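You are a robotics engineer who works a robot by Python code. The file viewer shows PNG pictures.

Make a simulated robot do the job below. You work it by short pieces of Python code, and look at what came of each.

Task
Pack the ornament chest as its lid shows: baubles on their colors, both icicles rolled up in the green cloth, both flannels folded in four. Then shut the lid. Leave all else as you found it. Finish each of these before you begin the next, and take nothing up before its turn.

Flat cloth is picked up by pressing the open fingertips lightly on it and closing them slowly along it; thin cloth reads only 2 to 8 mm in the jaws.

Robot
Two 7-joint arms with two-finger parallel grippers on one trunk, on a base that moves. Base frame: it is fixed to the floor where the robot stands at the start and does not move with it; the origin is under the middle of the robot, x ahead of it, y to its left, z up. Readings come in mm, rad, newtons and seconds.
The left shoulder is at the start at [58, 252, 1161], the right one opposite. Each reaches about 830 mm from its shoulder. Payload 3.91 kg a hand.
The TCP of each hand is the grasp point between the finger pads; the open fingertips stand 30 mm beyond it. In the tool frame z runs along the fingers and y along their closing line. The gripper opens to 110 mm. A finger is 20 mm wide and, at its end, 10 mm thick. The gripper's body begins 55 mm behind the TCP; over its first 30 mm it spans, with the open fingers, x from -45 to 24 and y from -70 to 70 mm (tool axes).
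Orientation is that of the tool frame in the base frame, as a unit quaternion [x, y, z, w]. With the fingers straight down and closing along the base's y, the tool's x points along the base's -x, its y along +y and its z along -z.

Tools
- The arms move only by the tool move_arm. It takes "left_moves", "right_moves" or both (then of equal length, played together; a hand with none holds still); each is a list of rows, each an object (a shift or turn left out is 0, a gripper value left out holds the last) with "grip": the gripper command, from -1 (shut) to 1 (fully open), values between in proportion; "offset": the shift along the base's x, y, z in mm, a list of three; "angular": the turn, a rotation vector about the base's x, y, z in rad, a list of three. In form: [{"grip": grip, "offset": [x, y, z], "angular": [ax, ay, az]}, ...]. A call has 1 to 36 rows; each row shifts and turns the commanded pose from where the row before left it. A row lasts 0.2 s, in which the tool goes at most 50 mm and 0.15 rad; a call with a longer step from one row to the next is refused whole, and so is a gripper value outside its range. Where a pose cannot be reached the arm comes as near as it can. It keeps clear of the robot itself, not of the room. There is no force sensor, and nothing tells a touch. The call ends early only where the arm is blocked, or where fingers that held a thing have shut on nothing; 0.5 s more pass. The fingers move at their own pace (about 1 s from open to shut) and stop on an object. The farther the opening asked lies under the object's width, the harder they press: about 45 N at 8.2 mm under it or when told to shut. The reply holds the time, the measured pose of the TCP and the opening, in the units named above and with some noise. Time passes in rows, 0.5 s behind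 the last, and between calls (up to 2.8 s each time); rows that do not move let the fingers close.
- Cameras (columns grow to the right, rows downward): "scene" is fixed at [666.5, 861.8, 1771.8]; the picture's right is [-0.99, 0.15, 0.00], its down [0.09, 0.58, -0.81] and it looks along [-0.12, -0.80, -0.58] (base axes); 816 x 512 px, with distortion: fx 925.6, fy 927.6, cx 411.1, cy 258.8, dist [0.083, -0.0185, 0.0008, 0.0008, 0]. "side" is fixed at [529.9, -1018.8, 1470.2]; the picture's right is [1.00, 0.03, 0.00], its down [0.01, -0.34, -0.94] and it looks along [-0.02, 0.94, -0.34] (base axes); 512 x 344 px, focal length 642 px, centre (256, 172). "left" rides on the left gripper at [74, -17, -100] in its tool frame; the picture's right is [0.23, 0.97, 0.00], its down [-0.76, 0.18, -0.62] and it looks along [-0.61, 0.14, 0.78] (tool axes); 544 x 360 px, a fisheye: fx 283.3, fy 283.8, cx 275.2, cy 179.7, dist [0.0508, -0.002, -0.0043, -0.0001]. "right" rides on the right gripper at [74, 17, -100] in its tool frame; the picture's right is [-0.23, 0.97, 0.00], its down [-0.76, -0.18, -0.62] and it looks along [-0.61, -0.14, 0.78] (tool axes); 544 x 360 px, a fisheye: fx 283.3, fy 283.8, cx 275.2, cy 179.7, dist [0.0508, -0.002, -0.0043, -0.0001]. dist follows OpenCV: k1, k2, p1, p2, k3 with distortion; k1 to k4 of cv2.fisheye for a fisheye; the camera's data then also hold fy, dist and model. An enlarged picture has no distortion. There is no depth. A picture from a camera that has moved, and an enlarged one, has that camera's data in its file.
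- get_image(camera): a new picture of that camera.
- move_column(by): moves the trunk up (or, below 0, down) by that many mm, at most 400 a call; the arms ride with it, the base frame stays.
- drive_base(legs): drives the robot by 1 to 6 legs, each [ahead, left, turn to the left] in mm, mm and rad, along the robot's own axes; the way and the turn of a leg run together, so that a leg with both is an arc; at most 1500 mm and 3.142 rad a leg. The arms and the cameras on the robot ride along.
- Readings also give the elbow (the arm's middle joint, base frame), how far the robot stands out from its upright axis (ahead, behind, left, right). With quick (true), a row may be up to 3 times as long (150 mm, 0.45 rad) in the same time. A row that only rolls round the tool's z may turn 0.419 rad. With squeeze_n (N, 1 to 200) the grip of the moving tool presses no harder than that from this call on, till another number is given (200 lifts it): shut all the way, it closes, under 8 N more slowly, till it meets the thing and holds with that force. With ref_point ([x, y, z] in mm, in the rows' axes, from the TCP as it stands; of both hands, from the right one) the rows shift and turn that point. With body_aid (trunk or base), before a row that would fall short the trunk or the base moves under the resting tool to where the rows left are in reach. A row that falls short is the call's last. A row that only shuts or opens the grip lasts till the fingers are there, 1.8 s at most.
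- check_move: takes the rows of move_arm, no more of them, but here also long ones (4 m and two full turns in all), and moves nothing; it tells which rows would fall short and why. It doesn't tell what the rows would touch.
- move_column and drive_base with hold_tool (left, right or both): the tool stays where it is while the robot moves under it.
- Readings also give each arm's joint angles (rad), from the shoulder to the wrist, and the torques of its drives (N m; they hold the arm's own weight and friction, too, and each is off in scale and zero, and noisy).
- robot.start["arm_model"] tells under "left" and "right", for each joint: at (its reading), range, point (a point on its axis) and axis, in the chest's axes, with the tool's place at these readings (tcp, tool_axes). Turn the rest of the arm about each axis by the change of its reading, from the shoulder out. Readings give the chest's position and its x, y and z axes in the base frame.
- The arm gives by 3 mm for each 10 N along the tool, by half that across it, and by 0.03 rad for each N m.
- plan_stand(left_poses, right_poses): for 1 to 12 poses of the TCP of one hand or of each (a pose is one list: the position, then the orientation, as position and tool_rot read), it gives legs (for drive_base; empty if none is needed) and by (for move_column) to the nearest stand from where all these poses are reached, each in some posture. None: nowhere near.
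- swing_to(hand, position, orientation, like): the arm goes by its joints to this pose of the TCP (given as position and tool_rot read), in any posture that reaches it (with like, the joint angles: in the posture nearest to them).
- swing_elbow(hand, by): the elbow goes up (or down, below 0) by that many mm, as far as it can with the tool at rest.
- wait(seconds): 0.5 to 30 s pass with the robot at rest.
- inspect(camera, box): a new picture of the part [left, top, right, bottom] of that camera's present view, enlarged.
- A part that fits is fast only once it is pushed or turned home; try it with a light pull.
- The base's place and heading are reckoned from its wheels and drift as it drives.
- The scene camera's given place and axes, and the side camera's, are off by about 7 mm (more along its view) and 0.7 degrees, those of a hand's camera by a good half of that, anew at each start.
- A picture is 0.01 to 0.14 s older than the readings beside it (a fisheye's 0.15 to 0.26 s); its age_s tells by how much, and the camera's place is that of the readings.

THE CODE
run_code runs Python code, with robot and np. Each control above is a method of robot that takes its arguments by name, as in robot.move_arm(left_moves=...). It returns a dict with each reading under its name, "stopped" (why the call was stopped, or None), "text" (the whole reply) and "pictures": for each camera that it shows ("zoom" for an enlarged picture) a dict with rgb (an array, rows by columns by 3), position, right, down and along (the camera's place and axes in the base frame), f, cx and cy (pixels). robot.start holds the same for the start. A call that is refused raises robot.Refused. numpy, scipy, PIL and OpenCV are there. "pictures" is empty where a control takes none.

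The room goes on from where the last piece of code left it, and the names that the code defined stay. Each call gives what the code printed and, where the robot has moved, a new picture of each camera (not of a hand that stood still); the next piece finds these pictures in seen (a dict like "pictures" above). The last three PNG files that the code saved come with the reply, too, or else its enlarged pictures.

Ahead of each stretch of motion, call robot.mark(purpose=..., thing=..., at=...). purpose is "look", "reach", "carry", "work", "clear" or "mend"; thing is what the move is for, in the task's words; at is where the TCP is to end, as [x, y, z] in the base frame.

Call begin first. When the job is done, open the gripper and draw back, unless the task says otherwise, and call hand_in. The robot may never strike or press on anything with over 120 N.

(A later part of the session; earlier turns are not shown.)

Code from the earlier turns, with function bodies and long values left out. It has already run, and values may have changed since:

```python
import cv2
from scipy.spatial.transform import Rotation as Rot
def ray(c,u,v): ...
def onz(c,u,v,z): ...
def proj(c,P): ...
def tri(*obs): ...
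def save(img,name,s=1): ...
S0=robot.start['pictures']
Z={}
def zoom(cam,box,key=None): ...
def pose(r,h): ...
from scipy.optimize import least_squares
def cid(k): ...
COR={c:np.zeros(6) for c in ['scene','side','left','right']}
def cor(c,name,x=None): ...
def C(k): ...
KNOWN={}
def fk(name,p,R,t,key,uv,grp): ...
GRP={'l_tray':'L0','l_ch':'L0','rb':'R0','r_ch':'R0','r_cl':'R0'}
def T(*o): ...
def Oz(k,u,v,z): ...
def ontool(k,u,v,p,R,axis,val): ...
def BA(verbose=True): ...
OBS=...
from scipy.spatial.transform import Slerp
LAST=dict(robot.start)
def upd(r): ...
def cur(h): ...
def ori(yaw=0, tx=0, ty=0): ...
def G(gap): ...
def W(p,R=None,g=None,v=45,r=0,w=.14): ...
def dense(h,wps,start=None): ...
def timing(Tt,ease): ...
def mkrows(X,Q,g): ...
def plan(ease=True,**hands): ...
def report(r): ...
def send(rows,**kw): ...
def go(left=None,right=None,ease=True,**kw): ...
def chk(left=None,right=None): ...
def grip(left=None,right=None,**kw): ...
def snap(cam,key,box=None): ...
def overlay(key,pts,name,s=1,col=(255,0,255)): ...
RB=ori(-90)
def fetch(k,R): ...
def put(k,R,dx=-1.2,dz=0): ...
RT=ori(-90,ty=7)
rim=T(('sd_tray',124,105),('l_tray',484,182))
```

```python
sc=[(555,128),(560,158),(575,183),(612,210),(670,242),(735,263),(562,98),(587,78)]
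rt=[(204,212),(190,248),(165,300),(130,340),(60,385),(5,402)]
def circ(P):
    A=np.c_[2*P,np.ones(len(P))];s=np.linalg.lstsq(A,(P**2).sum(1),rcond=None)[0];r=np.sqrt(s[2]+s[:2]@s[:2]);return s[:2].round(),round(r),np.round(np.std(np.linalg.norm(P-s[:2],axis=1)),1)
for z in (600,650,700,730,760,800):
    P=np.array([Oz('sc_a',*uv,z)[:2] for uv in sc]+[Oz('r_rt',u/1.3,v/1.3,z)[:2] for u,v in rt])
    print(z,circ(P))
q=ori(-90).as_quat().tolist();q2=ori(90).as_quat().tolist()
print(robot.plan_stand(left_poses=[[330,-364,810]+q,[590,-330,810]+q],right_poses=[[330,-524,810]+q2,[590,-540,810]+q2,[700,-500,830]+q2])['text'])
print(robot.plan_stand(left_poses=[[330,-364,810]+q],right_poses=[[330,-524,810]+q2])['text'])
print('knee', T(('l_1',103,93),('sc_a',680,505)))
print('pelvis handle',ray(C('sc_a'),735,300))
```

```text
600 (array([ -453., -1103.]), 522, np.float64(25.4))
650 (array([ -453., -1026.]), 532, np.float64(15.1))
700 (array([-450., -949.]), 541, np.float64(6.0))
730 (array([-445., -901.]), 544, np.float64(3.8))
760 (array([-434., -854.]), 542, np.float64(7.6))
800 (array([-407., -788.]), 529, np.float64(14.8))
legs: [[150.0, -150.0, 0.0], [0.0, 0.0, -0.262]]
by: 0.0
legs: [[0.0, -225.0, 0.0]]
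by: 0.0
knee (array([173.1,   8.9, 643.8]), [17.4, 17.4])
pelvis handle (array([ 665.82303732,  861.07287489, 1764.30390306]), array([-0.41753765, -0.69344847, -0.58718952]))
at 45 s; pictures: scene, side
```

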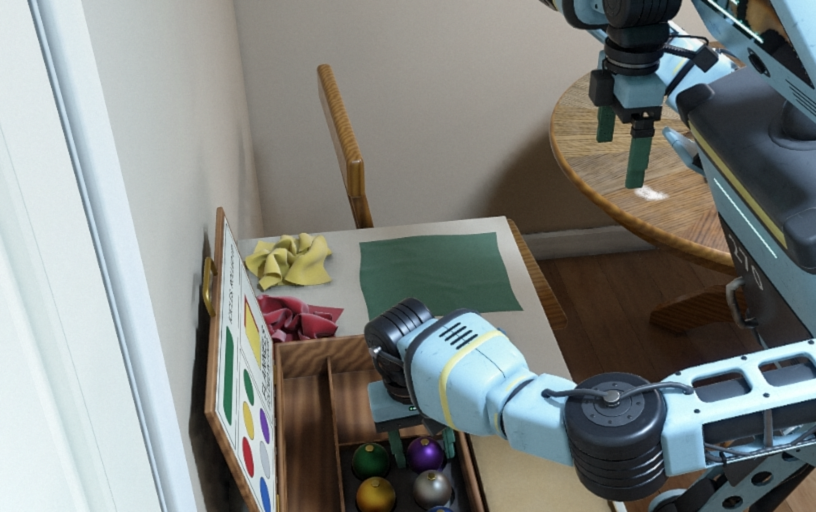

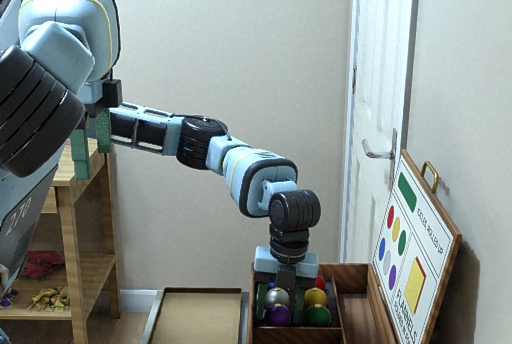

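```python
c=C('l_1')
def sym(a,b):
    o,d1=ray(c,*a);_,d2=ray(c,*b)
    A=np.array([[d1[0],-d2[0]],[d1[2],-d2[2]],[d1[1],d2[1]]]);t=np.linalg.lstsq(A,[0,0,-2*o[1]],rcond=None)[0]
    return (o+d1*t[0]).round(),(o+d2*t[1]).round()
print(sym((103,93),(105,28)),sym((104,125),(105,-5)))
for y in (-80,-130,-180):
    for uv in [(103,93),(104,130),(0,120),(0,172),(60,152)]:
        o,d=ray(c,*uv);print(y,uv,(o+d*(y-o[1])/d[1]).round())
for y in (100,150,200):
    for uv in [(680,505),(760,450),(810,400),(735,300)]:
        o,d=ray(C('sc_a'),*uv);print('sc',y,uv,(o+d*(y-o[1])/d[1]).round())
save(Z['l_3']['rgb'],'o1.png',1);save(Z['sc_0']['rgb'][330:,600:],'o2.png',3);save(Z['l_1']['rgb'][:220,:160],'o3.png',4)
```

```text
(array([ 81., -71., 457.]), array([ 87.,  71., 453.])) (array([  89., -139.,  478.]), array([ 96., 139., 473.]))
-80 (103, 93) [ 70. -80. 439.]
-80 (104, 130) [153. -80. 586.]
-80 (0, 120) [-90. -80. 611.]
-80 (0, 172) [ 40. -80. 745.]
-80 (60, 152) [113. -80. 670.]
-130 (103, 93) [   9. -130.  336.]
-130 (104, 130) [ 108. -130.  511.]
-130 (0, 120) [-180. -130.  541.]
-130 (0, 172) [ -26. -130.  699.]
-130 (60, 152) [  60. -130.  610.]
-180 (103, 93) [ -52. -180.  234.]
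-180 (104, 130) [  62. -180.  436.]
-180 (0, 120) [-271. -180.  470.]
-180 (0, 172) [ -93. -180.  653.]
-180 (60, 152) [   7. -180.  551.]
sc 100 (680, 505) [218. 100. 780.]
sc 100 (760, 450) [127. 100. 870.]
sc 100 (810, 400) [ 81. 100. 951.]
sc 100 (735, 300) [ 208.  100. 1120.]
sc 150 (680, 505) [247. 150. 845.]
sc 150 (760, 450) [163. 150. 929.]
sc 150 (810, 400) [ 120.  150. 1004.]
sc 150 (735, 300) [ 238.  150. 1162.]
sc 200 (680, 505) [277. 200. 909.]
sc 200 (760, 450) [198. 200. 988.]
sc 200 (810, 400) [ 158.  200. 1058.]
sc 200 (735, 300) [ 268.  200. 1205.]
at 45 s; pictures: o1.png, o2.png, o3.png
```

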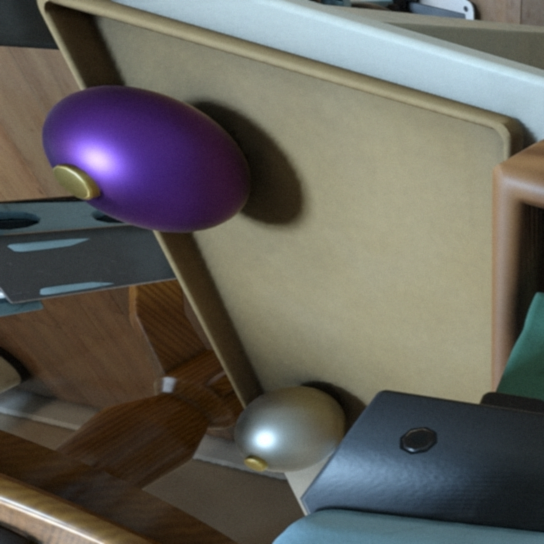

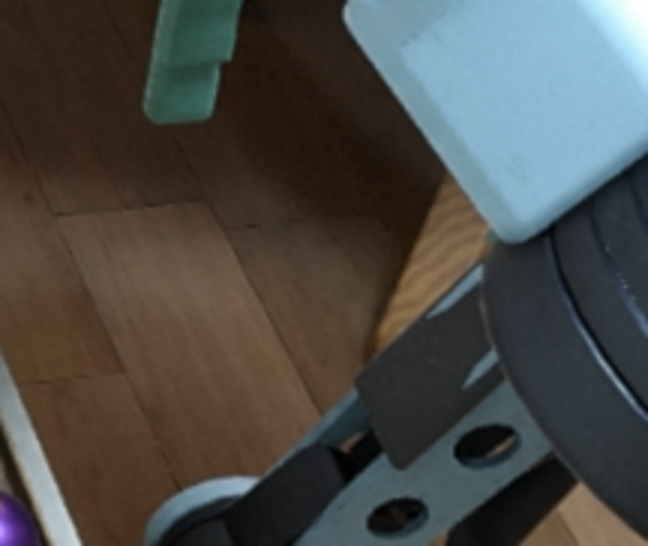

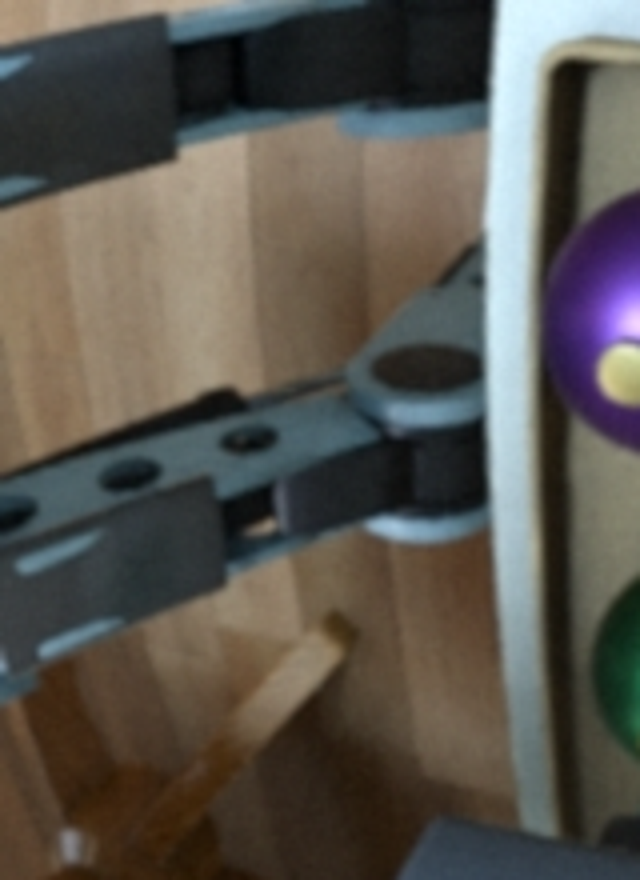

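```python
AM=robot.start['arm_model']
def chest(r=None):
    r=r or LAST;A=np.array(r['chest axes'],float).T;U,_,Vt=np.linalg.svd(A);return np.array(r['chest position'],float),U@Vt
def FK(h,q,ch=None):
    m=AM[h];R=np.eye(3);t=np.zeros(3);pts=[]
    for i in range(7):
        a=np.array(m['axis'][i]);a=a/np.linalg.norm(a);p=np.array(m['point'][i]);pts.append(R@p+t)
        Ri=Rot.from_rotvec(a*(q[i]-m['at'][i])).as_matrix();t=R@(p-Ri@p)+t;R=R@Ri
    cp,cR=ch or chest()
    return cp+cR@(R@np.array(m['tcp'])+t),Rot.from_matrix(cR@R@np.array(m['tool_axes']).T),[cp+cR@p for p in pts]
def IK(h,p,R,q0,ch=None):
    lo,hi=np.array(AM[h]['range']).T;q0=np.clip(q0,lo+.02,hi-.02)
    def f(q):
        a,b,_=FK(h,q,ch);return np.r_[a-p,200*(b*R.inv()).as_rotvec(),2*(q-q0),6*((q-(lo+hi)/2)/((hi-lo)/2))**7]
    s=least_squares(f,q0,bounds=(lo,hi),max_nfev=60);return s.x,np.linalg.norm(s.fun[:6])
for h in('left','right'):
    a,b,_=FK(h,LAST[h+'_joint angles']);print(h,LAST[h+'_joint angles'],a.round(1),cur(h)[0],(b*cur(h)[1].inv()).magnitude())
def chest_at(x,y,th):
    cp,cR=chest(robot.start);Rz=Rot.from_rotvec([0,0,th]).as_matrix();return Rz@cp+[x,y,0],Rz@cR
def trace(h,poses,ch,q=None):
    q=np.array(LAST[h+'_joint angles']) if q is None else q
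    p0,R0,_=FK(h,q,ch)
    for p,R in poses:
        p=np.array(p,float);n=int(max(np.linalg.norm(p-p0)/80,(R*R0.inv()).magnitude()/.4))+1;sl=Slerp([0,1],Rot.concatenate([R0,R]))
        for t in np.linspace(0,1,n+1)[1:]: q,e=IK(h,p0+(p-p0)*t,sl(t),q,ch)
        print(h,p,q.round(2),'err',round(e,1),'elbow',FK(h,q,ch)[2][3].round());p0,R0=p,R
    return q
ch=chest_at(110,-220,-.26)
trace('left',[([396,-188,810],ori(-90)),([400,-444,810],ori(-90)),([335,-370,810],ori(-90)),([420,-370,820],ori(-90,ty=45)),([390,-444,815],ori(-90,ty=-45)),([450,-444,815],ori(-90,ty=45)),([693,-30,830],ori(-90))],ch)
for yw in(-90,90):
    trace('right',[([335,-520,810],ori(yw)),([420,-520,820],ori(yw,ty=45)),([390,-444,815],ori(yw,ty=-45)),([450,-444,815],ori(yw,ty=45)),([693,-130,830],ori(yw))],ch)
```

```text
left [1.766, 0.082, -1.588, 1.086, 1.487, -1.501, -0.567] [543.7   6.8 849.2] [543.9   7.3 848.5] 0.001392775615998312
right [2.583, 0.665, -1.326, 2.255, -0.819, 1.714, -1.438] [ 267.8 -133.7 1195.5] [ 267.7 -133.7 1195.5] 0.002185009782304086
left [ 396. -188.  810.] [ 1.64  0.55 -1.87  2.35  1.02 -1.46  0.56] err 0.2 elbow [ 537.   82. 1050.]
left [ 400. -444.  810.] [ 1.62 -0.18 -1.71  1.5   1.2  -1.48  0.41] err 0.1 elbow [ 496. -153. 1039.]
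left [ 335. -370.  810.] [ 1.63 -0.07 -1.81  1.89  1.16 -1.49  0.71] err 0.0 elbow [ 512. -120. 1036.]
left [ 420. -370.  820.] [ 1.53  0.09 -1.58  1.34  1.92 -1.49 -0.12] err 0.0 elbow [ 519.  -69. 1012.]
left [ 390. -444.  815.] [ 1.48 -0.37 -1.91  1.55  0.48 -1.95  0.65] err 0.8 elbow [ 438. -200. 1004.]
left [ 450. -444.  815.] [ 1.56 -0.21 -1.57  0.81  1.95 -1.58 -0.33] err 0.3 elbow [ 484. -162. 1028.]
left [693. -30. 830.] [ 1.78  0.94 -1.69  1.62  1.43 -1.28 -0.6 ] err 0.0 elbow [ 503.  195. 1111.]
right [ 335. -520.  810.] [ 1.64  1.03 -1.84  2.4  -2.13  1.34 -0.37] err 0.3 elbow [ 206. -787. 1086.]
right [ 420. -520.  820.] [ 1.85  0.53 -2.    1.55 -1.16  1.66 -0.87] err 0.1 elbow [ 349. -695. 1105.]
right [ 390. -444.  815.] [ 2.06  0.21 -2.57  2.47 -2.86  1.53  0.86] err 29.5 elbow [ 405. -616. 1158.]
right [ 450. -444.  815.] [ 1.83  0.31 -1.98  1.4  -1.09  1.64 -0.82] err 0.1 elbow [ 389. -634. 1094.]
right [ 693. -130.  830.] [ 1.69 -0.4  -1.57  0.7  -1.86  1.23 -0.71] err 61.1 elbow [ 413. -398. 1073.]
right [ 335. -520.  810.] [ 2.23  0.66 -2.57  2.44 -2.22  0.96 -3.  ] err 19.3 elbow [ 313. -734. 1200.]
right [ 420. -520.  820.] [ 2.3   0.32 -2.57  2.19 -1.61  0.85 -3.  ] err 154.6 elbow [ 382. -644. 1234.]
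right [ 390. -444.  815.] [ 2.06  0.21 -2.57  2.47 -2.86  1.53 -2.28] err 29.5 elbow [ 405. -616. 1158.]
right [ 450. -444.  815.] [ 1.4   0.41 -1.32  1.78 -1.5   2.01 -3.  ] err 134.2 elbow [ 331. -648.  988.]
right [ 693. -130.  830.] [ 2.04 -0.4  -2.2   1.13 -1.72  0.77 -3.  ] err 117.0 elbow [ 427. -408. 1156.]
at 45 s; pictures: none, as the robot has not moved
```

```python
def margin(h,q):
    lo,hi=np.array(AM[h]['range']).T;m=np.minimum(q-lo,hi-q);m[3]=min(hi[3]-q[3],q[3]-.35);return m.min(),m.argmin()+1
def IKm(h,p,R,q0,ch):
    lo,hi=np.array(AM[h]['range']).T
    def f(q):
        a,b,_=FK(h,q,ch);return np.r_[a-p,200*(b*R.inv()).as_rotvec(),.3*(q-q0),4*((q-(lo+hi)/2)/((hi-lo)/2))**5]
    s=least_squares(f,np.clip(q0,lo+.02,hi-.02),bounds=(lo,hi),max_nfev=40);return s.x,np.linalg.norm(s.fun[:6])
qL=np.array([1.63,0.1,-1.8,1.8,1.16,-1.49,0.4]);qR=np.array([1.7,.8,-1.8,1.9,-1.8,1.4,-.4])
def tp(x,y,z,th): 
    R=ori(-90,ty=th);return np.array([x,y,z])+R.apply([0,0,-25]),R
keyp=[(335,785,0),(420,805,45),(405,793,-42),(440,797,45),(480,795,-42),(520,799,45),(600,785,0),(690,785,-20)]
for st in [(110,-220,-.26),(70,-220,-.26),(80,-200,-.4),(120,-270,-.15),(60,-180,-.5)]:
    ch=chest_at(*st);s=''
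    for h,y,q0 in(('left',-370,qL),('right',-520,qR)):
        s+='\n  '+h[0]
        for x,z,th in keyp:
            q,e=IKm(h,*tp(x,y,z,th),q0,ch);m,j=margin(h,q);s+=' %.2f/j%d%s'%(m,j,'!%d'%e if e>2 else '')
    print(st,s)
```

```text
(110, -220, -0.26) 
  l 0.33/j2 0.48/j2 0.11/j2 0.46/j2 0.25/j2 0.33/j2 0.49/j2 0.47/j2
  r 0.11/j4 0.35/j6 0.00/j5!10 0.34/j6 0.00/j5!10 0.21/j6 0.70/j6 0.85/j2
(70, -220, -0.26) 
  l 0.39/j2 0.45/j2 0.19/j2 0.42/j2 0.32/j2 -0.11/j4!3 0.45/j2 0.41/j2
  r 0.23/j4 0.31/j6 0.00/j5!13 0.29/j6 0.00/j5!3 -0.11/j4!3 0.70/j6 0.70/j4
(80, -200, -0.4) 
  l 0.45/j2 0.54/j6 0.19/j2 0.51/j6 0.32/j6 0.35/j6 0.62/j2 0.60/j2
  r 0.32/j4 0.26/j6 0.00/j5!3 0.23/j6 0.05/j5 -0.15/j4!23 0.60/j2 0.47/j4
(120, -270, -0.15) 
  l 0.35/j2 0.49/j2 0.12/j6 0.47/j2 0.26/j6 0.35/j2 0.49/j2 0.48/j2
  r 0.00/j4 0.41/j6 0.00/j3!42 0.40/j6 0.00/j5!25 0.31/j6 0.69/j6 0.78/j5
(60, -180, -0.5) 
  l 0.53/j2 0.54/j6 0.25/j2 0.51/j6 0.34/j6 0.35/j6 0.66/j6 0.68/j2
  r 0.49/j4 0.14/j6 0.07/j5 -0.08/j4!2 0.16/j5 -0.16/j4!58 0.09/j4 -0.14/j4!11
at 45 s; pictures: none, as the robot has not moved
```

```python
p,_=cur('left')
robot.mark(purpose='clear',thing='purple bauble',at=[480,30,960])
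go(left=[W([p[0],p[1],875],v=30),W([p[0],p[1],925],r=30),W([480,30,960],ori(-83),72)])
snap('side','sd_2',[240,235,370,335]);snap('left','l_4');snap('scene','sc_4')
save(Z['l_4']['rgb'],'o1.png',2)
```

```text
t=46.4 stopped=None | l [479.3, 30.0, 960.5] z[0.0, -0.0, -1.0] gap 72.0 | r [267.8, -133.8, 1195.4] z[-0.0, -0.0, -1.0] gap 110.2
at 46 s; pictures: scene, left, side, o1.png
```

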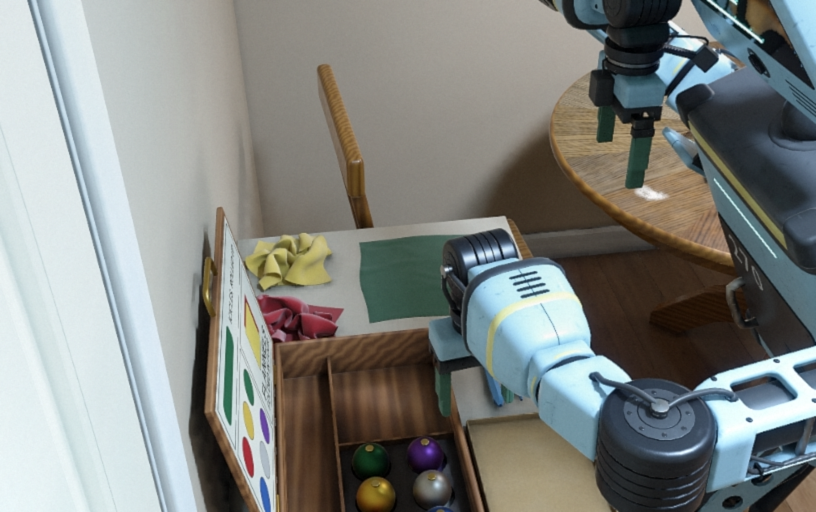

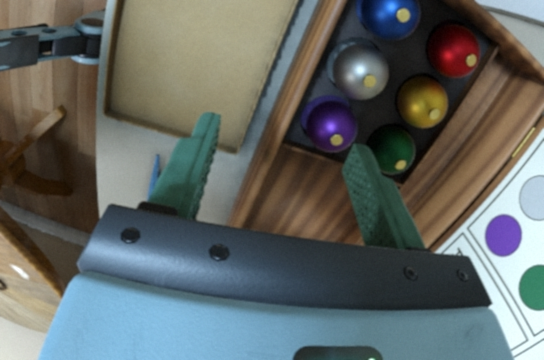

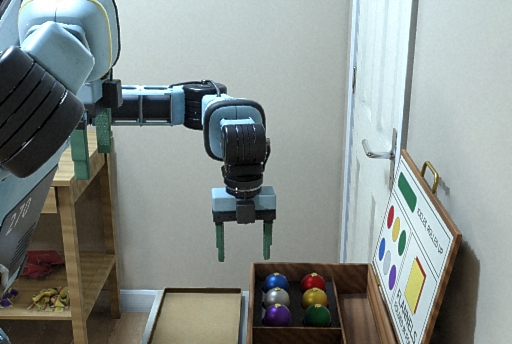

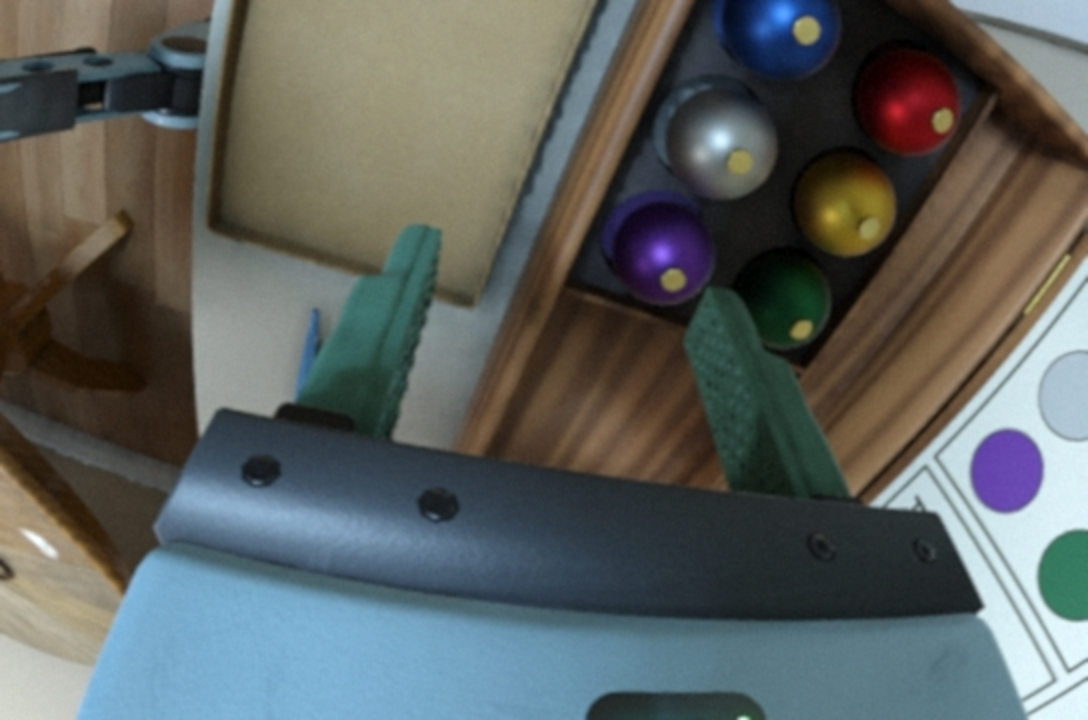

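```python
robot.mark(purpose='reach',thing='icicles and green cloth',at=[396,-188,810])
r=upd(robot.drive_base(legs=[[135,-205,-0.26]]));print(r['text'])
```

```text
clock: 49.2
left_position: [575.5, -316.0, 959.8]
left_tool_rot: [0.752, 0.659, -0.001, -0.001]
left_finger_gap: 72.0
left_joint angles: [1.941, 0.305, -1.538, 1.658, 1.524, -1.593, -0.094]
left_joint torques: [17.88, -0.13, 6.59, 0.67, 0.08, -0.08, -0.05]
left_elbow: [557.0, -8.0, 1145.0]
right_position: [329.1, -420.5, 1195.6]
right_tool_rot: [0.128, 0.992, -0.002, -0.001]
right_finger_gap: 110.2
right_joint angles: [2.585, 0.665, -1.325, 2.253, -0.817, 1.716, -1.438]
right_joint torques: [11.03, -1.46, 5.36, -4.27, 0.11, -0.02, -0.06]
right_elbow: [270.1, -715.8, 1323.3]
trunk travel left (down, up): [-423.0, 92.0]
robot x, y, heading: [106.0, -219.9, -0.257]
stands out: [540.0, 280.0, 380.0, 500.0]
chest position: [142.1, -233.0, 1169.6]
chest axes: [[0.881, -0.232, -0.4123], [0.2547, 0.967, 0.0003], [0.3987, -0.1053, 0.911]]
at 49 s; pictures: scene, right, left, side
```

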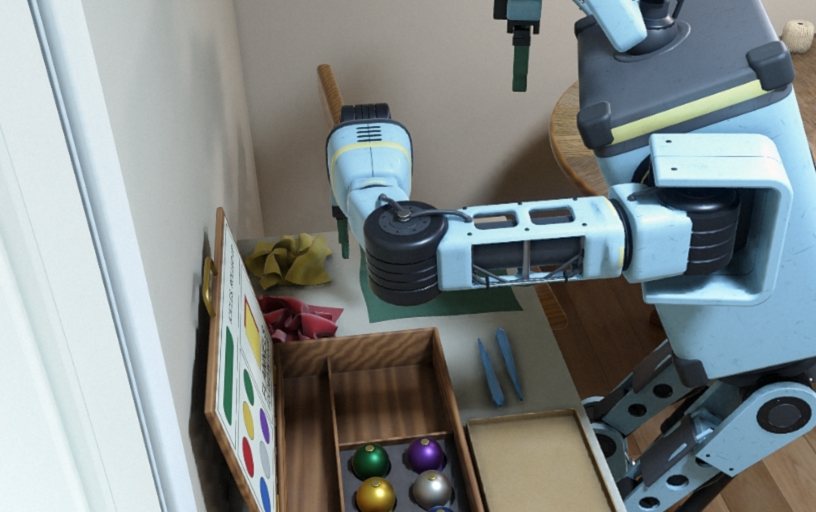

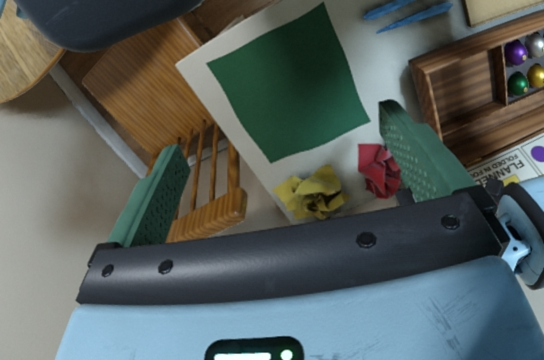

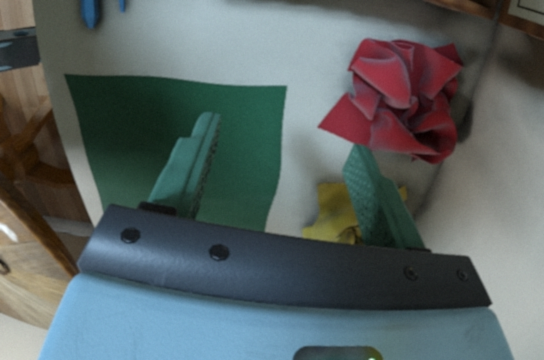

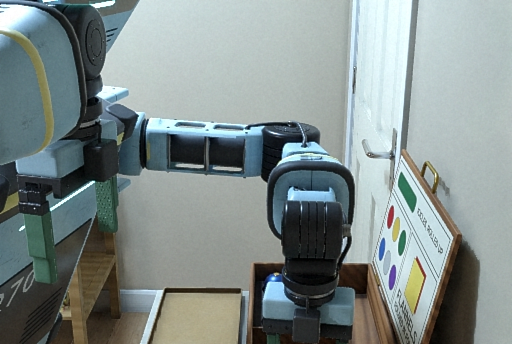

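```python
POSE5={h:cur(h) for h in('left','right')}
snap('right','r_5',[170,0,460,230]);snap('left','l_5',[50,0,300,200]);snap('left','l_5b',[290,10,490,200])
```

```text
at 49 s; pictures: 084_zoom.png, 085_zoom.png, 086_zoom.png
```

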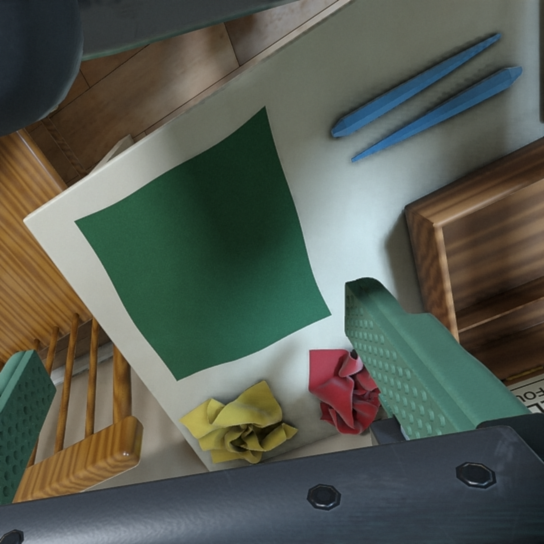

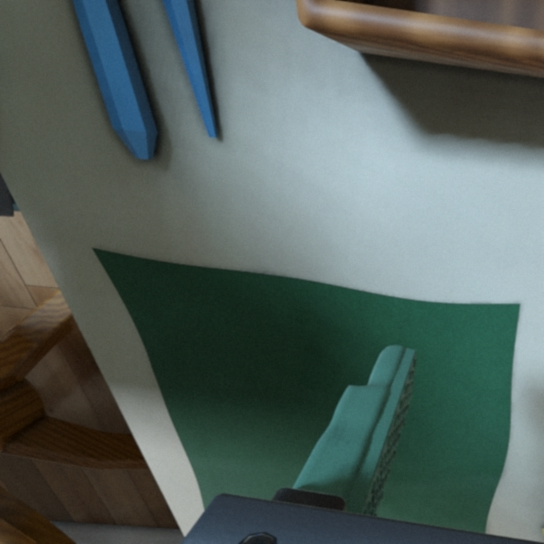

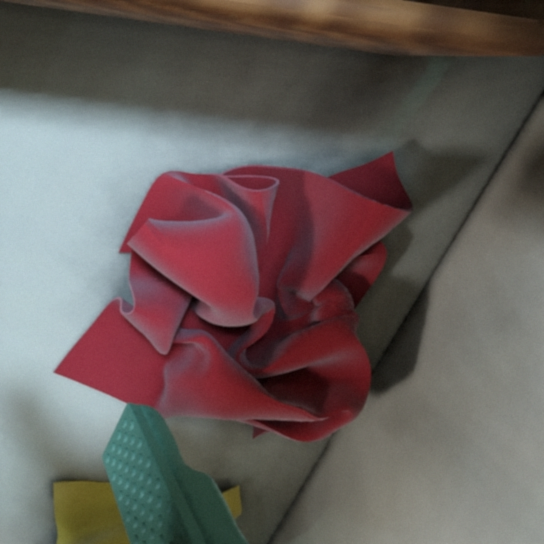

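```python
snap('side','sd_5',[0,170,160,300]);snap('scene','sc_5',[470,20,600,110]);snap('right','r_5b',[350,0,544,194])
p,R=cur('right')
for k in('sd_5','sc_5'): print(k,proj(C(k),[p+R.apply(t) for t in([0,-63,30],[0,55,30],[0,63,30])]).round(1).tolist())
```

```text
sd_5 [[121.8, 300.1], [281.3, 168.2], [290.5, 160.6]]
sc_5 [[331.2, 214.3], [320.5, 399.9], [319.7, 413.4]]
at 49 s; pictures: 087_zoom.png, 088_zoom.png, 089_zoom.png
```

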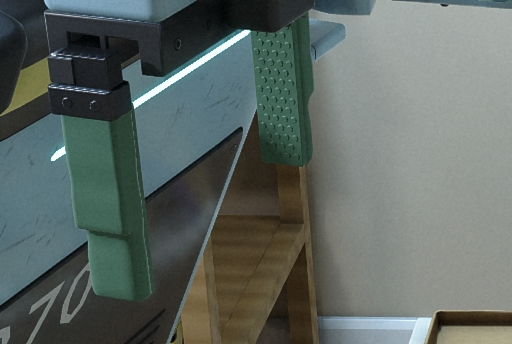

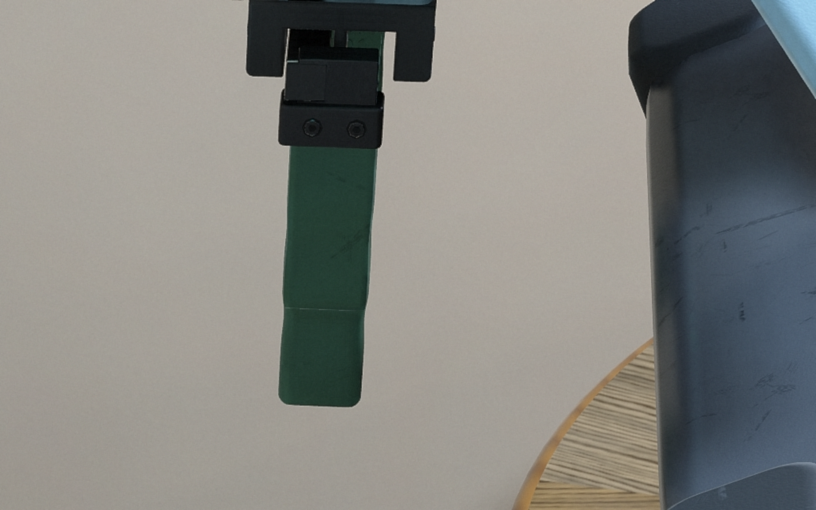

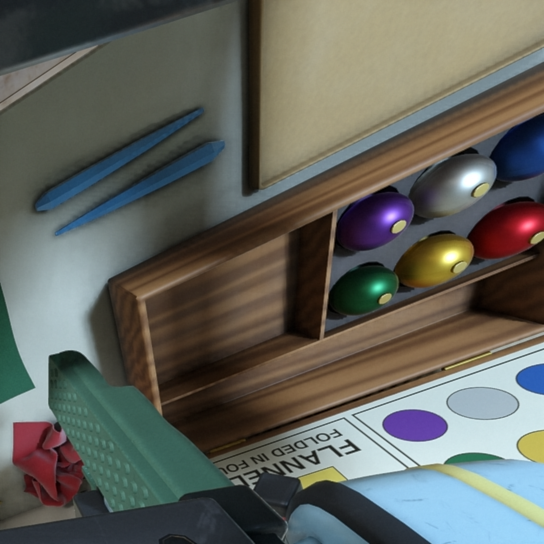

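```python
OBS+=[('r_5','g_nl',265,105),('r_5','g_nr',74,221),('r_5','g_fl',331,316),('r_5','g_fr',176,381),('sc_cl','g_fr',339,156),('r_5','t_nr',22,219),('r_5','red_c',309,349),
('r_5','i1tip',352,161),('r_5','i2tip',499,36),('r_5','i1head',521,71),('r_5','i2head',332,135),('l_5','i2head',145,156),('sc_ch','i2head',708,48),('l_5','i1tip',215,138),
('l_5','g_nl',92,248),('l_5','g_fl',520,304),('l_5b','red_c',54,372),('r_5b','i1tip',57,234),('r_5b','i2tip',202,110),('r_5b','i1head',224,146),('r_5b','c_nr',132,294),('r_5b','dj',320,338),
('l_1','cap_purple',156.7,93.3),('l_1','cap_gold',284.5,119),('l_1','cap_blue',260.3,204)]
GRP.update(r_5='R5',r_5b='R5',l_5='L5',l_5b='L5',l_1='L1')
p,R=POSE5['right']
fk('f8',p,R,[0,-63,29.5],'sd_5',(117,298),'R5');fk('f9',p,R,[0,55,30],'sd_5',(282,164),'R5');fk('f10',p,R,[0,63,29.5],'sc_5',(320,406),'R5')
p=np.array([424.5,116.3,894.4]);R=ori(-90)
fk('f11',p,R,[-10,-32,30],'sd_1',(178,217),'L1');fk('f12',p,R,[-10,32,30],'sd_1',(318,219),'L1');fk('f13',p,R,[10,-32,30],'sc_1',(568,378),'L1');fk('f14',p,R,[10,32,30],'sc_1',(241,421),'L1')
LEVEL={'g_nl':1,'g_nr':1,'g_fl':1,'g_fr':1,'red_c':1,'t_nr':-1,'t_nl':-1}
def BA(verbose=True):
    names=sorted({o[1] for o in OBS if o[1] not in KNOWN})
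    names=[n for n in names if len([o for o in OBS if o[1]==n])>1]
    grps=sorted((set(GRP.values())|{g for _,g in KNOWN.values()})-{None})
    cams=['scene','side','left','right']
    x0=np.concatenate([np.concatenate([COR[c] for c in cams]),np.zeros(6*len(grps))]+[tri(*[(C(o[0]),o[2],o[3]) for o in OBS if o[1]==n])[0] for n in names]+[np.zeros(3)])
    def unpack(x):
        cc={c:x[6*i:6*i+6] for i,c in enumerate(cams)}
        gg={g:x[24+6*i:30+6*i] for i,g in enumerate(grps)}
        b=24+6*len(grps)
        return cc,gg,{n:x[b+3*i:b+3*i+3] for i,n in enumerate(names)}
    def res(x,show=False):
        cc,gg,P=unpack(x);r=[];D=x[-3:]
        RD=Rot.from_rotvec([0,0,D[2]]);o0=np.array([450,-400,0.])
        old=lambda g: g is not None and int(g[1:])<5
        r+=list(D/np.array([8,8,.015]))
        for c in cams:
            s=(8,8,10,.012,.012,.012) if c in('scene','side') else (3,3,4,.005,.005,.005)
            r+=list(cc[c]/np.array(s))
        for g in grps: r+=list(gg[g]/np.array([2,2,2,.003,.003,.003]))
        zs=np.array([P[n][2]-d for n,d in LEVEL.items()]);r+=list((zs-zs.mean())/.6)
        cache={}
        for k,n,u,v in OBS:
            if n not in P and n not in KNOWN: continue
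            if k not in cache:
                c=cor(Z[k],cid(k),cc[cid(k)])
                if k in GRP:
                    g=gg[GRP[k]];Rg=Rot.from_rotvec(g[3:]);c['position']=c['position']+g[:3]
                    if old(GRP[k]): c['position']=RD.apply(c['position']-o0)+o0+[D[0],D[1],0];Rg=RD*Rg
                    for a in('right','down','along'):c[a]=Rg.apply(c[a])
                cache[k]=c
            c=cache[k]
            sig=0.8 if n.startswith('cap') else 1.2
            if n in P: p=P[n]
            elif KNOWN[n][1] is None: p=KNOWN[n][0];sig=.6
            else:
                p=KNOWN[n][0]+gg[KNOWN[n][1]][:3]
                if old(KNOWN[n][1]): p=RD.apply(p-o0)+o0+[D[0],D[1],0]
            o,d=ray(c,u,v);w=p-o;e=w-d*(w@d)
            r+=list(e/sig)
            if show and np.linalg.norm(e)>2*sig: print('  res',k,n,e.round(1))
        return np.array(r)
    s=least_squares(res,x0,x_scale='jac',max_nfev=8)
    cc,gg,P=unpack(s.x);res(s.x,True)
    for c in cams: COR[c]=cc[c].copy()
    if verbose:
        print('drift',s.x[-3:].round(4))
        for c in cams: print(c,cc[c][:3].round(1),np.degrees(cc[c][3:]).round(2))
        for g in grps: print(g,gg[g][:3].round(1),np.degrees(gg[g][3:]).round(2))
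        for n in names: print(n,P[n].round(1))
    return P
PTS=BA()
```

```text
res r_ch c_nr [-2.2 -0.5 -1.3]
  res r_5b c_nr [4.  1.1 2.4]
drift [ 1.5123 -2.1919  0.0023]
scene [ 3.7  6.4 11.3] [ 0.25 -1.34  0.09]
side [-2.1 -1.6  2.2] [ 0.38 -0.01 -0.12]
left [-6.6 -3.1 -2.2] [ 0.39  0.35 -0.15]
right [-2.   0.1 -0.9] [-0.13 -0.06  0.5 ]
L0 [-0.3  0.3 -2.3] [0.15 0.2  0.15]
L1 [-0.3 -0.5  0.5] [-0.08  0.04 -0.01]
L5 [-0.6  0.6  0.8] [0.03 0.04 0.04]
R0 [0.7 0.1 0.7] [ 0.07 -0.04 -0.17]
R5 [ 0.9 -0.5  0.9] [ 0.1  -0.09 -0.14]
c_nl [489.6 163.7 853.5]
c_nr [ 490.5 -221.6  852.1]
cap_blue [425.5  40.7 835.3]
cap_gold [425.1 114.1 834.7]
cap_green [352.2  40.5 835.3]
cap_purple [343.  114.9 834.7]
cap_red [425.8 -32.8 835.3]
cap_silver [352.4 -32.9 835.1]
dj [655.4 -29.3 823.8]
g_fl [ 584.9 -333.3  781.7]
g_fr [ 581.5 -570.8  781.7]
g_nl [ 325.7 -326.3  781.7]
g_nr [ 322.6 -564.3  781.7]
h_r [ 788.6  -58.5 1128.1]
hf_r [ 783.7  -66.1 1100.3]
i1head [ 415.  -103.3  790.8]
i1tip [ 415.1 -262.8  785.4]
i2head [ 380.8 -275.3  790.2]
i2tip [ 379.1 -117.2  784.2]
red_c [ 623.5 -376.3  781.7]
t_nl [290.4 172.9 779.5]
t_nr [ 293.1 -617.4  779.7]
w_g [614.3   6.1 812.9]
w_p [539.3   5.9 813.1]
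w_r [613.8 125.2 812.1]
w_s [539.1  64.5 813.7]
w_y [613.8  65.3 813.5]
at 49 s; pictures: none, as the robot has not moved
```

```python
TZ=780.5
robot.mark(purpose='reach',thing='both icicles',at=[397.5,-189.6,812])
go(left=[W([398,-190,935],RB,66,r=50),W([397.5,-189.6,840],v=40)])
snap('left','l_6');snap('scene','sc_6',[440,300,570,420])
p,R=cur('left')
overlay('l_6',[PTS[k] for k in('i1head','i1tip','i2head','i2tip')]+[[p[0]+s*33,p[1],TZ] for s in(-1,0,1)],'o1.png',2)
print(LAST['left_joint angles'],LAST['left_joint torques'])
```

```text
t=51.4 stopped=None | l [396.8, -188.8, 839.6] z[0.0, 0.0, -1.0] gap 65.9 | r [329.0, -420.2, 1195.9] z[-0.0, -0.01, -1.0] gap 110.2
[1.681, 0.571, -1.798, 2.388, 1.098, -1.504, 0.553] [13.09, 0.52, 5.01, 3.96, 0.2, -0.1, 0.0]
at 51 s; pictures: scene, left, side, o1.png
```

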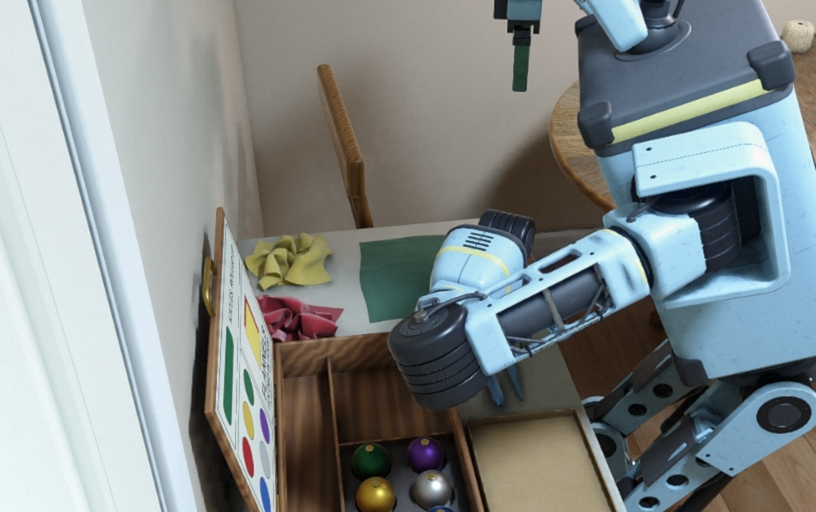

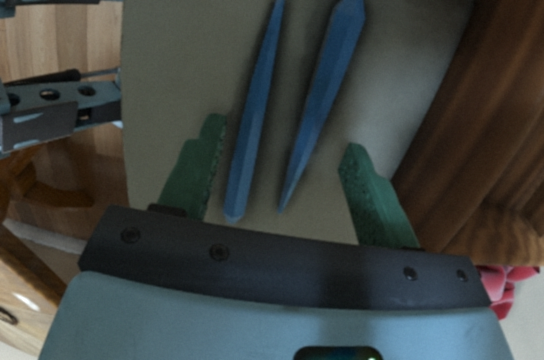

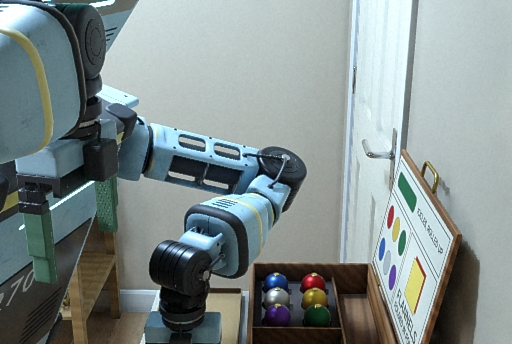

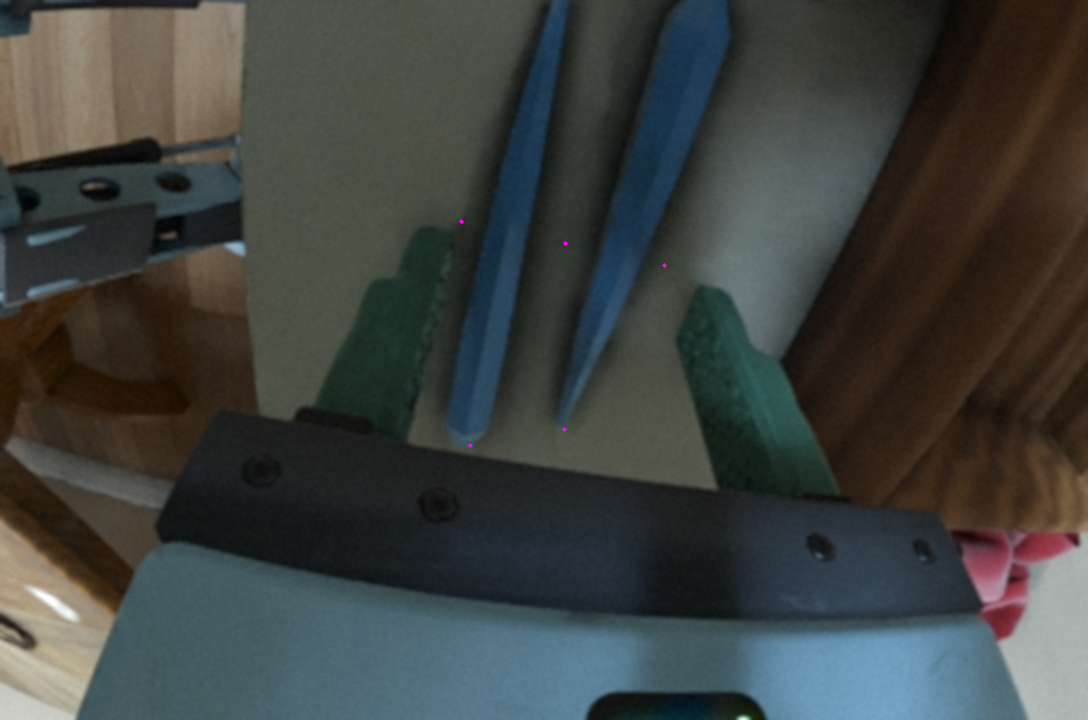

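```python
go(left=[W([396.8,-189,811.5],RB,v=15)])
print(LAST['left_joint torques'])
send(dict(left_moves=[dict(grip=G(g)) for g in (54,44,36)]+[dict(grip=-1)]),squeeze_n=8)
print(LAST['left_joint torques'])
snap('left','l_7',[170,0,400,230]);
```

```text
t=52.2 stopped=None | l [397.2, -189.1, 811.6] z[-0.01, 0.0, -1.0] gap 65.9 | r [328.9, -420.3, 1195.8] z[-0.0, -0.01, -1.0] gap 110.2
[11.87, 0.89, 4.39, 3.97, 0.03, 0.02, -0.04]
t=59.1 stopped=None | l [397.4, -189.1, 811.3] z[-0.01, 0.0, -1.0] gap 25.2 | r [329.0, -420.3, 1195.7] z[-0.0, -0.0, -1.0] gap 110.2
[12.22, 0.02, 4.31, 4.17, 0.06, 0.01, 0.01]
at 59 s; pictures: scene, left, side, 096_zoom.png
```

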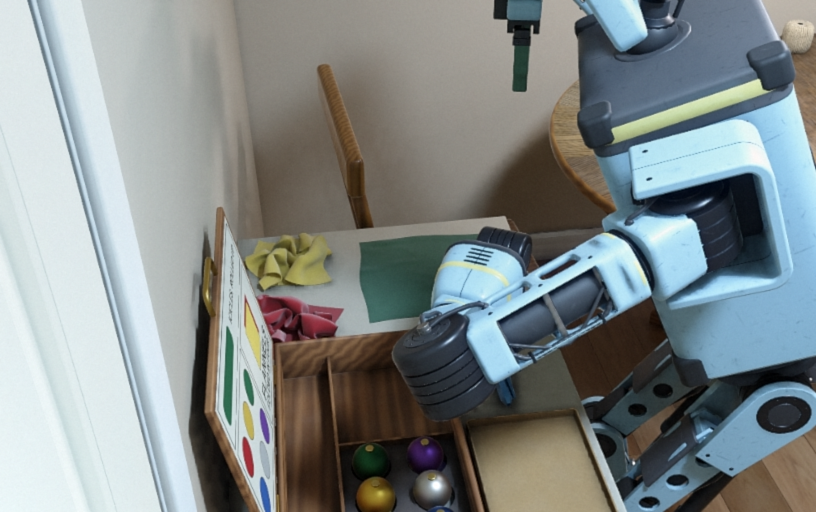

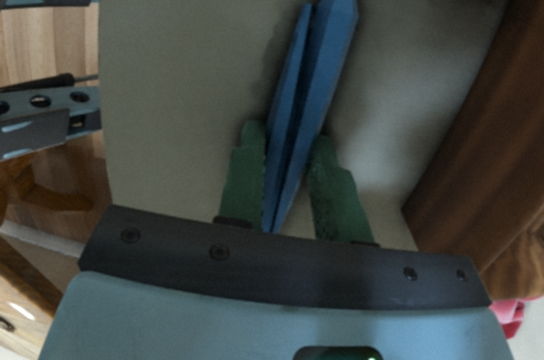

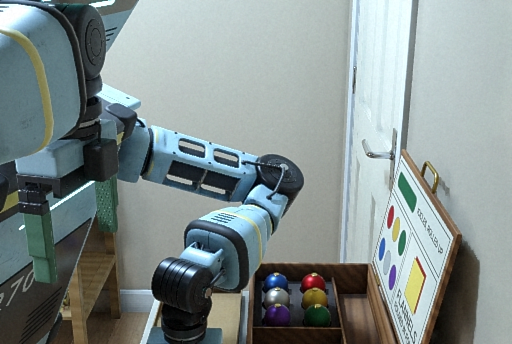

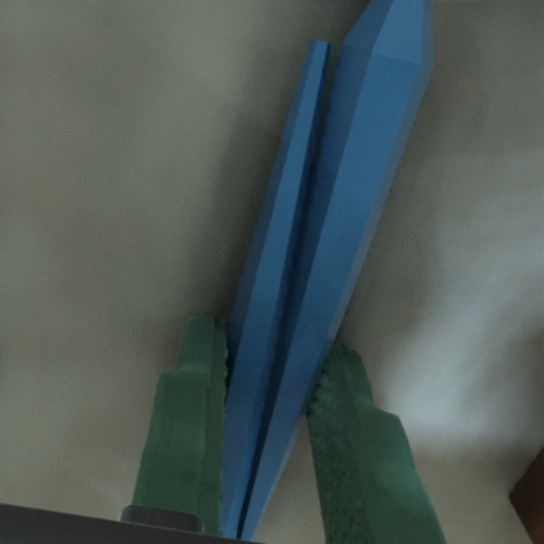

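```python
def topview(key,z=None,x0=270,x1=830,y0=-640,y1=-180,s=2):
    # rows: x from far (top) to near (bottom); columns: y from left (+) to right (-)
    z=TZ+1 if z is None else z
    xs=np.arange(x1,x0,-1/s);ys=np.arange(y1,y0,-1/s);X,Y=np.meshgrid(xs,ys,indexing='ij')
    uv=proj(C(key),np.c_[X.ravel(),Y.ravel(),np.full(X.size,z)]).astype(np.float32)
    im=cv2.remap(np.ascontiguousarray(Z[key]['rgb']).astype(np.uint8),uv[:,0].reshape(X.shape),uv[:,1].reshape(X.shape),cv2.INTER_CUBIC)
    return im,(x1,y1,s)
def grid(im,m,step=50,gain=1):
    x1,y1,s=m;im=np.clip(im*float(gain),0,255).astype(np.uint8).copy()
    for x in range(int(x1//step*step),int(x1-im.shape[0]/s),-step):
        r=int((x1-x)*s);cv2.putText(im,str(x),(2,r+4),0,.4,(255,255,0),1)
        for y in range(int(y1//step*step),int(y1-im.shape[1]/s),-step):
            c=int((y1-y)*s);cv2.drawMarker(im,(c,r),(255,0,255),cv2.MARKER_CROSS,7,1)
    for y in range(int(y1//step*step),int(y1-im.shape[1]/s),-step):
        cv2.putText(im,str(y),(int((y1-y)*s)-18,12),0,.4,(255,255,0),1)
    return im
def tv(key,name,gain=1,**k):
    im,m=topview(key,**k);save(grid(im,m,gain=gain),name)
im,m=topview('r_5');g=(im[...,1].astype(int)-im[...,0]>20)&(im[...,1].astype(int)-im[...,2]>5)
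for y in(-335,-365,-380,-410,-447,-480,-510,-530,-555):
    col=g[:,int((m[1]-y)*2)];idx=np.where(col)[0];print(y,'x',m[0]-idx.max()/2,m[0]-idx.min()/2)
for x in(340,400,450,500,560):
    idx=np.where(g[int((m[0]-x)*2),250:])[0]+250;print(x,'y',m[1]-idx.min()/2,m[1]-idx.max()/2)
tv('r_5','o1.png',1.3)
```

```text
-335 x 327.0 582.5
-365 x 331.0 582.0
-380 x 332.5 583.0
-410 x 333.5 586.5
-447 x 328.5 589.0
-480 x 328.5 587.0
-510 x 328.5 581.5
-530 x 326.5 579.0
-555 x 323.0 579.0
340 y -331.5 -564.0
400 y -332.5 -567.0
450 y -332.5 -572.5
500 y -336.5 -572.5
560 y -335.0 -568.5
at 59 s; pictures: o1.png
```

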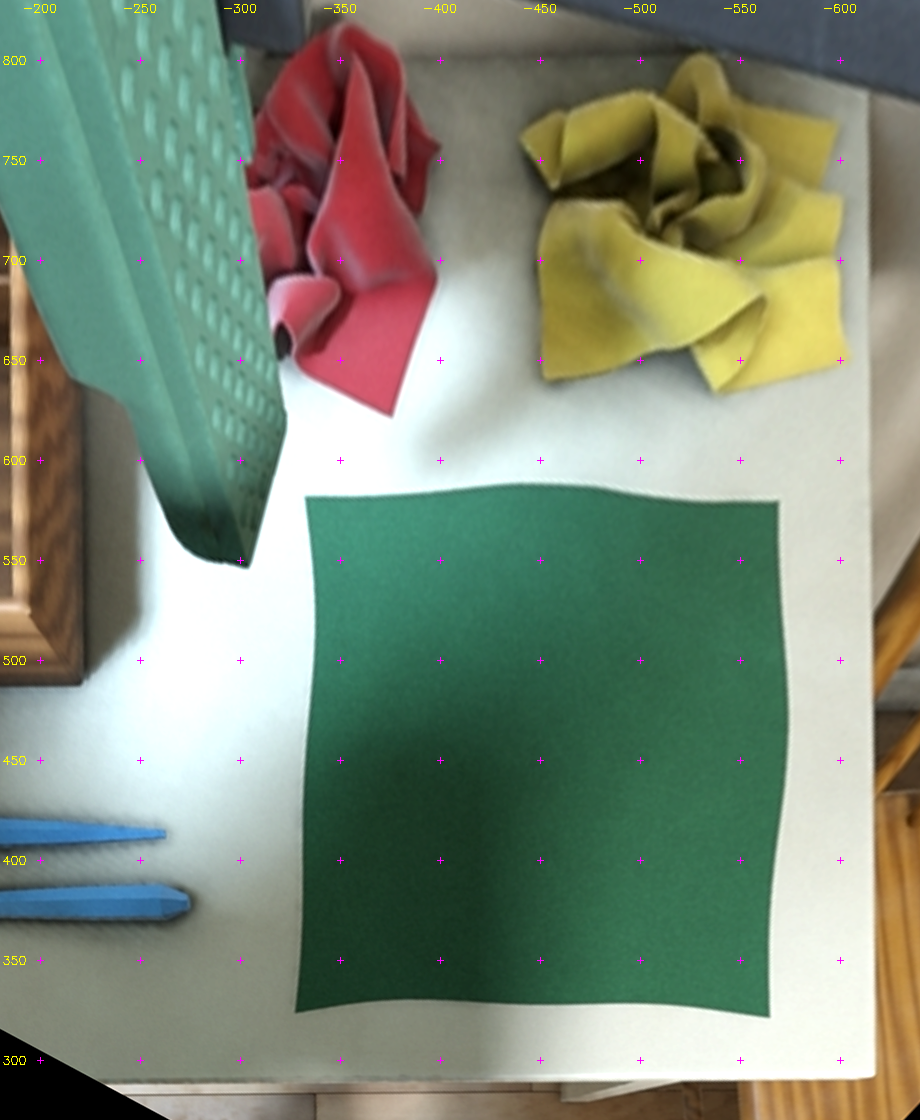

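```python
robot.mark(purpose='carry',thing='both icicles onto the green cloth',at=[406,-450,813.5])
p,_=cur('left')
go(left=[W([p[0],p[1]-2,830],v=12,r=8),W([406,-450,830],RB,v=40,r=12),W([406,-450,813.5],v=12)])
snap('left','l_8');snap('right','r_8',[150,0,420,200]);tv('r_8','o1.png',1.3,z=788,x0=280,x1=620,y0=-620,y1=-280)
ch=chest()
qRm=np.array([1.7,.8,-1.8,1.9,1.3,-1.4,-.4])
for y in(-520,-450):
    for nm,q0,yw in(('mirror',qRm,90),('now',qR,-90)):
        s=''
        for x,z,th in keyp:
            R=ori(yw,ty=th);q,e=IKm('right',np.array([x,y,z])+R.apply([0,0,-25]),R,q0,ch);m,j=margin('right',q);s+=' %.2f/j%d%s'%(m,j,'!%d'%e if e>2 else '')
        print(y,nm,s)
```

```text
t=61.8 stopped=None | l [406.4, -450.6, 814.5] z[-0.0, -0.0, -1.0] gap 25.2 | r [329.0, -420.2, 1195.7] z[-0.0, -0.0, -1.0] gap 110.2
-520 mirror  0.12/j4 0.34/j6 0.05/j4 0.32/j6 0.22/j4 0.18/j6 0.67/j6 0.83/j2
-520 now  0.12/j4 0.35/j6 0.00/j5!12 0.33/j6 0.00/j5!10 0.19/j6 0.70/j6 0.83/j2
-450 mirror  0.12/j4 0.36/j6 0.04/j4 0.34/j6 0.22/j4 0.19/j6 0.66/j6 0.71/j2
-450 now  0.12/j4 0.39/j6 0.00/j5!25 0.37/j6 0.00/j5!11 0.21/j6 0.69/j6 0.70/j2
at 62 s; pictures: scene, left, side, o1.png
```

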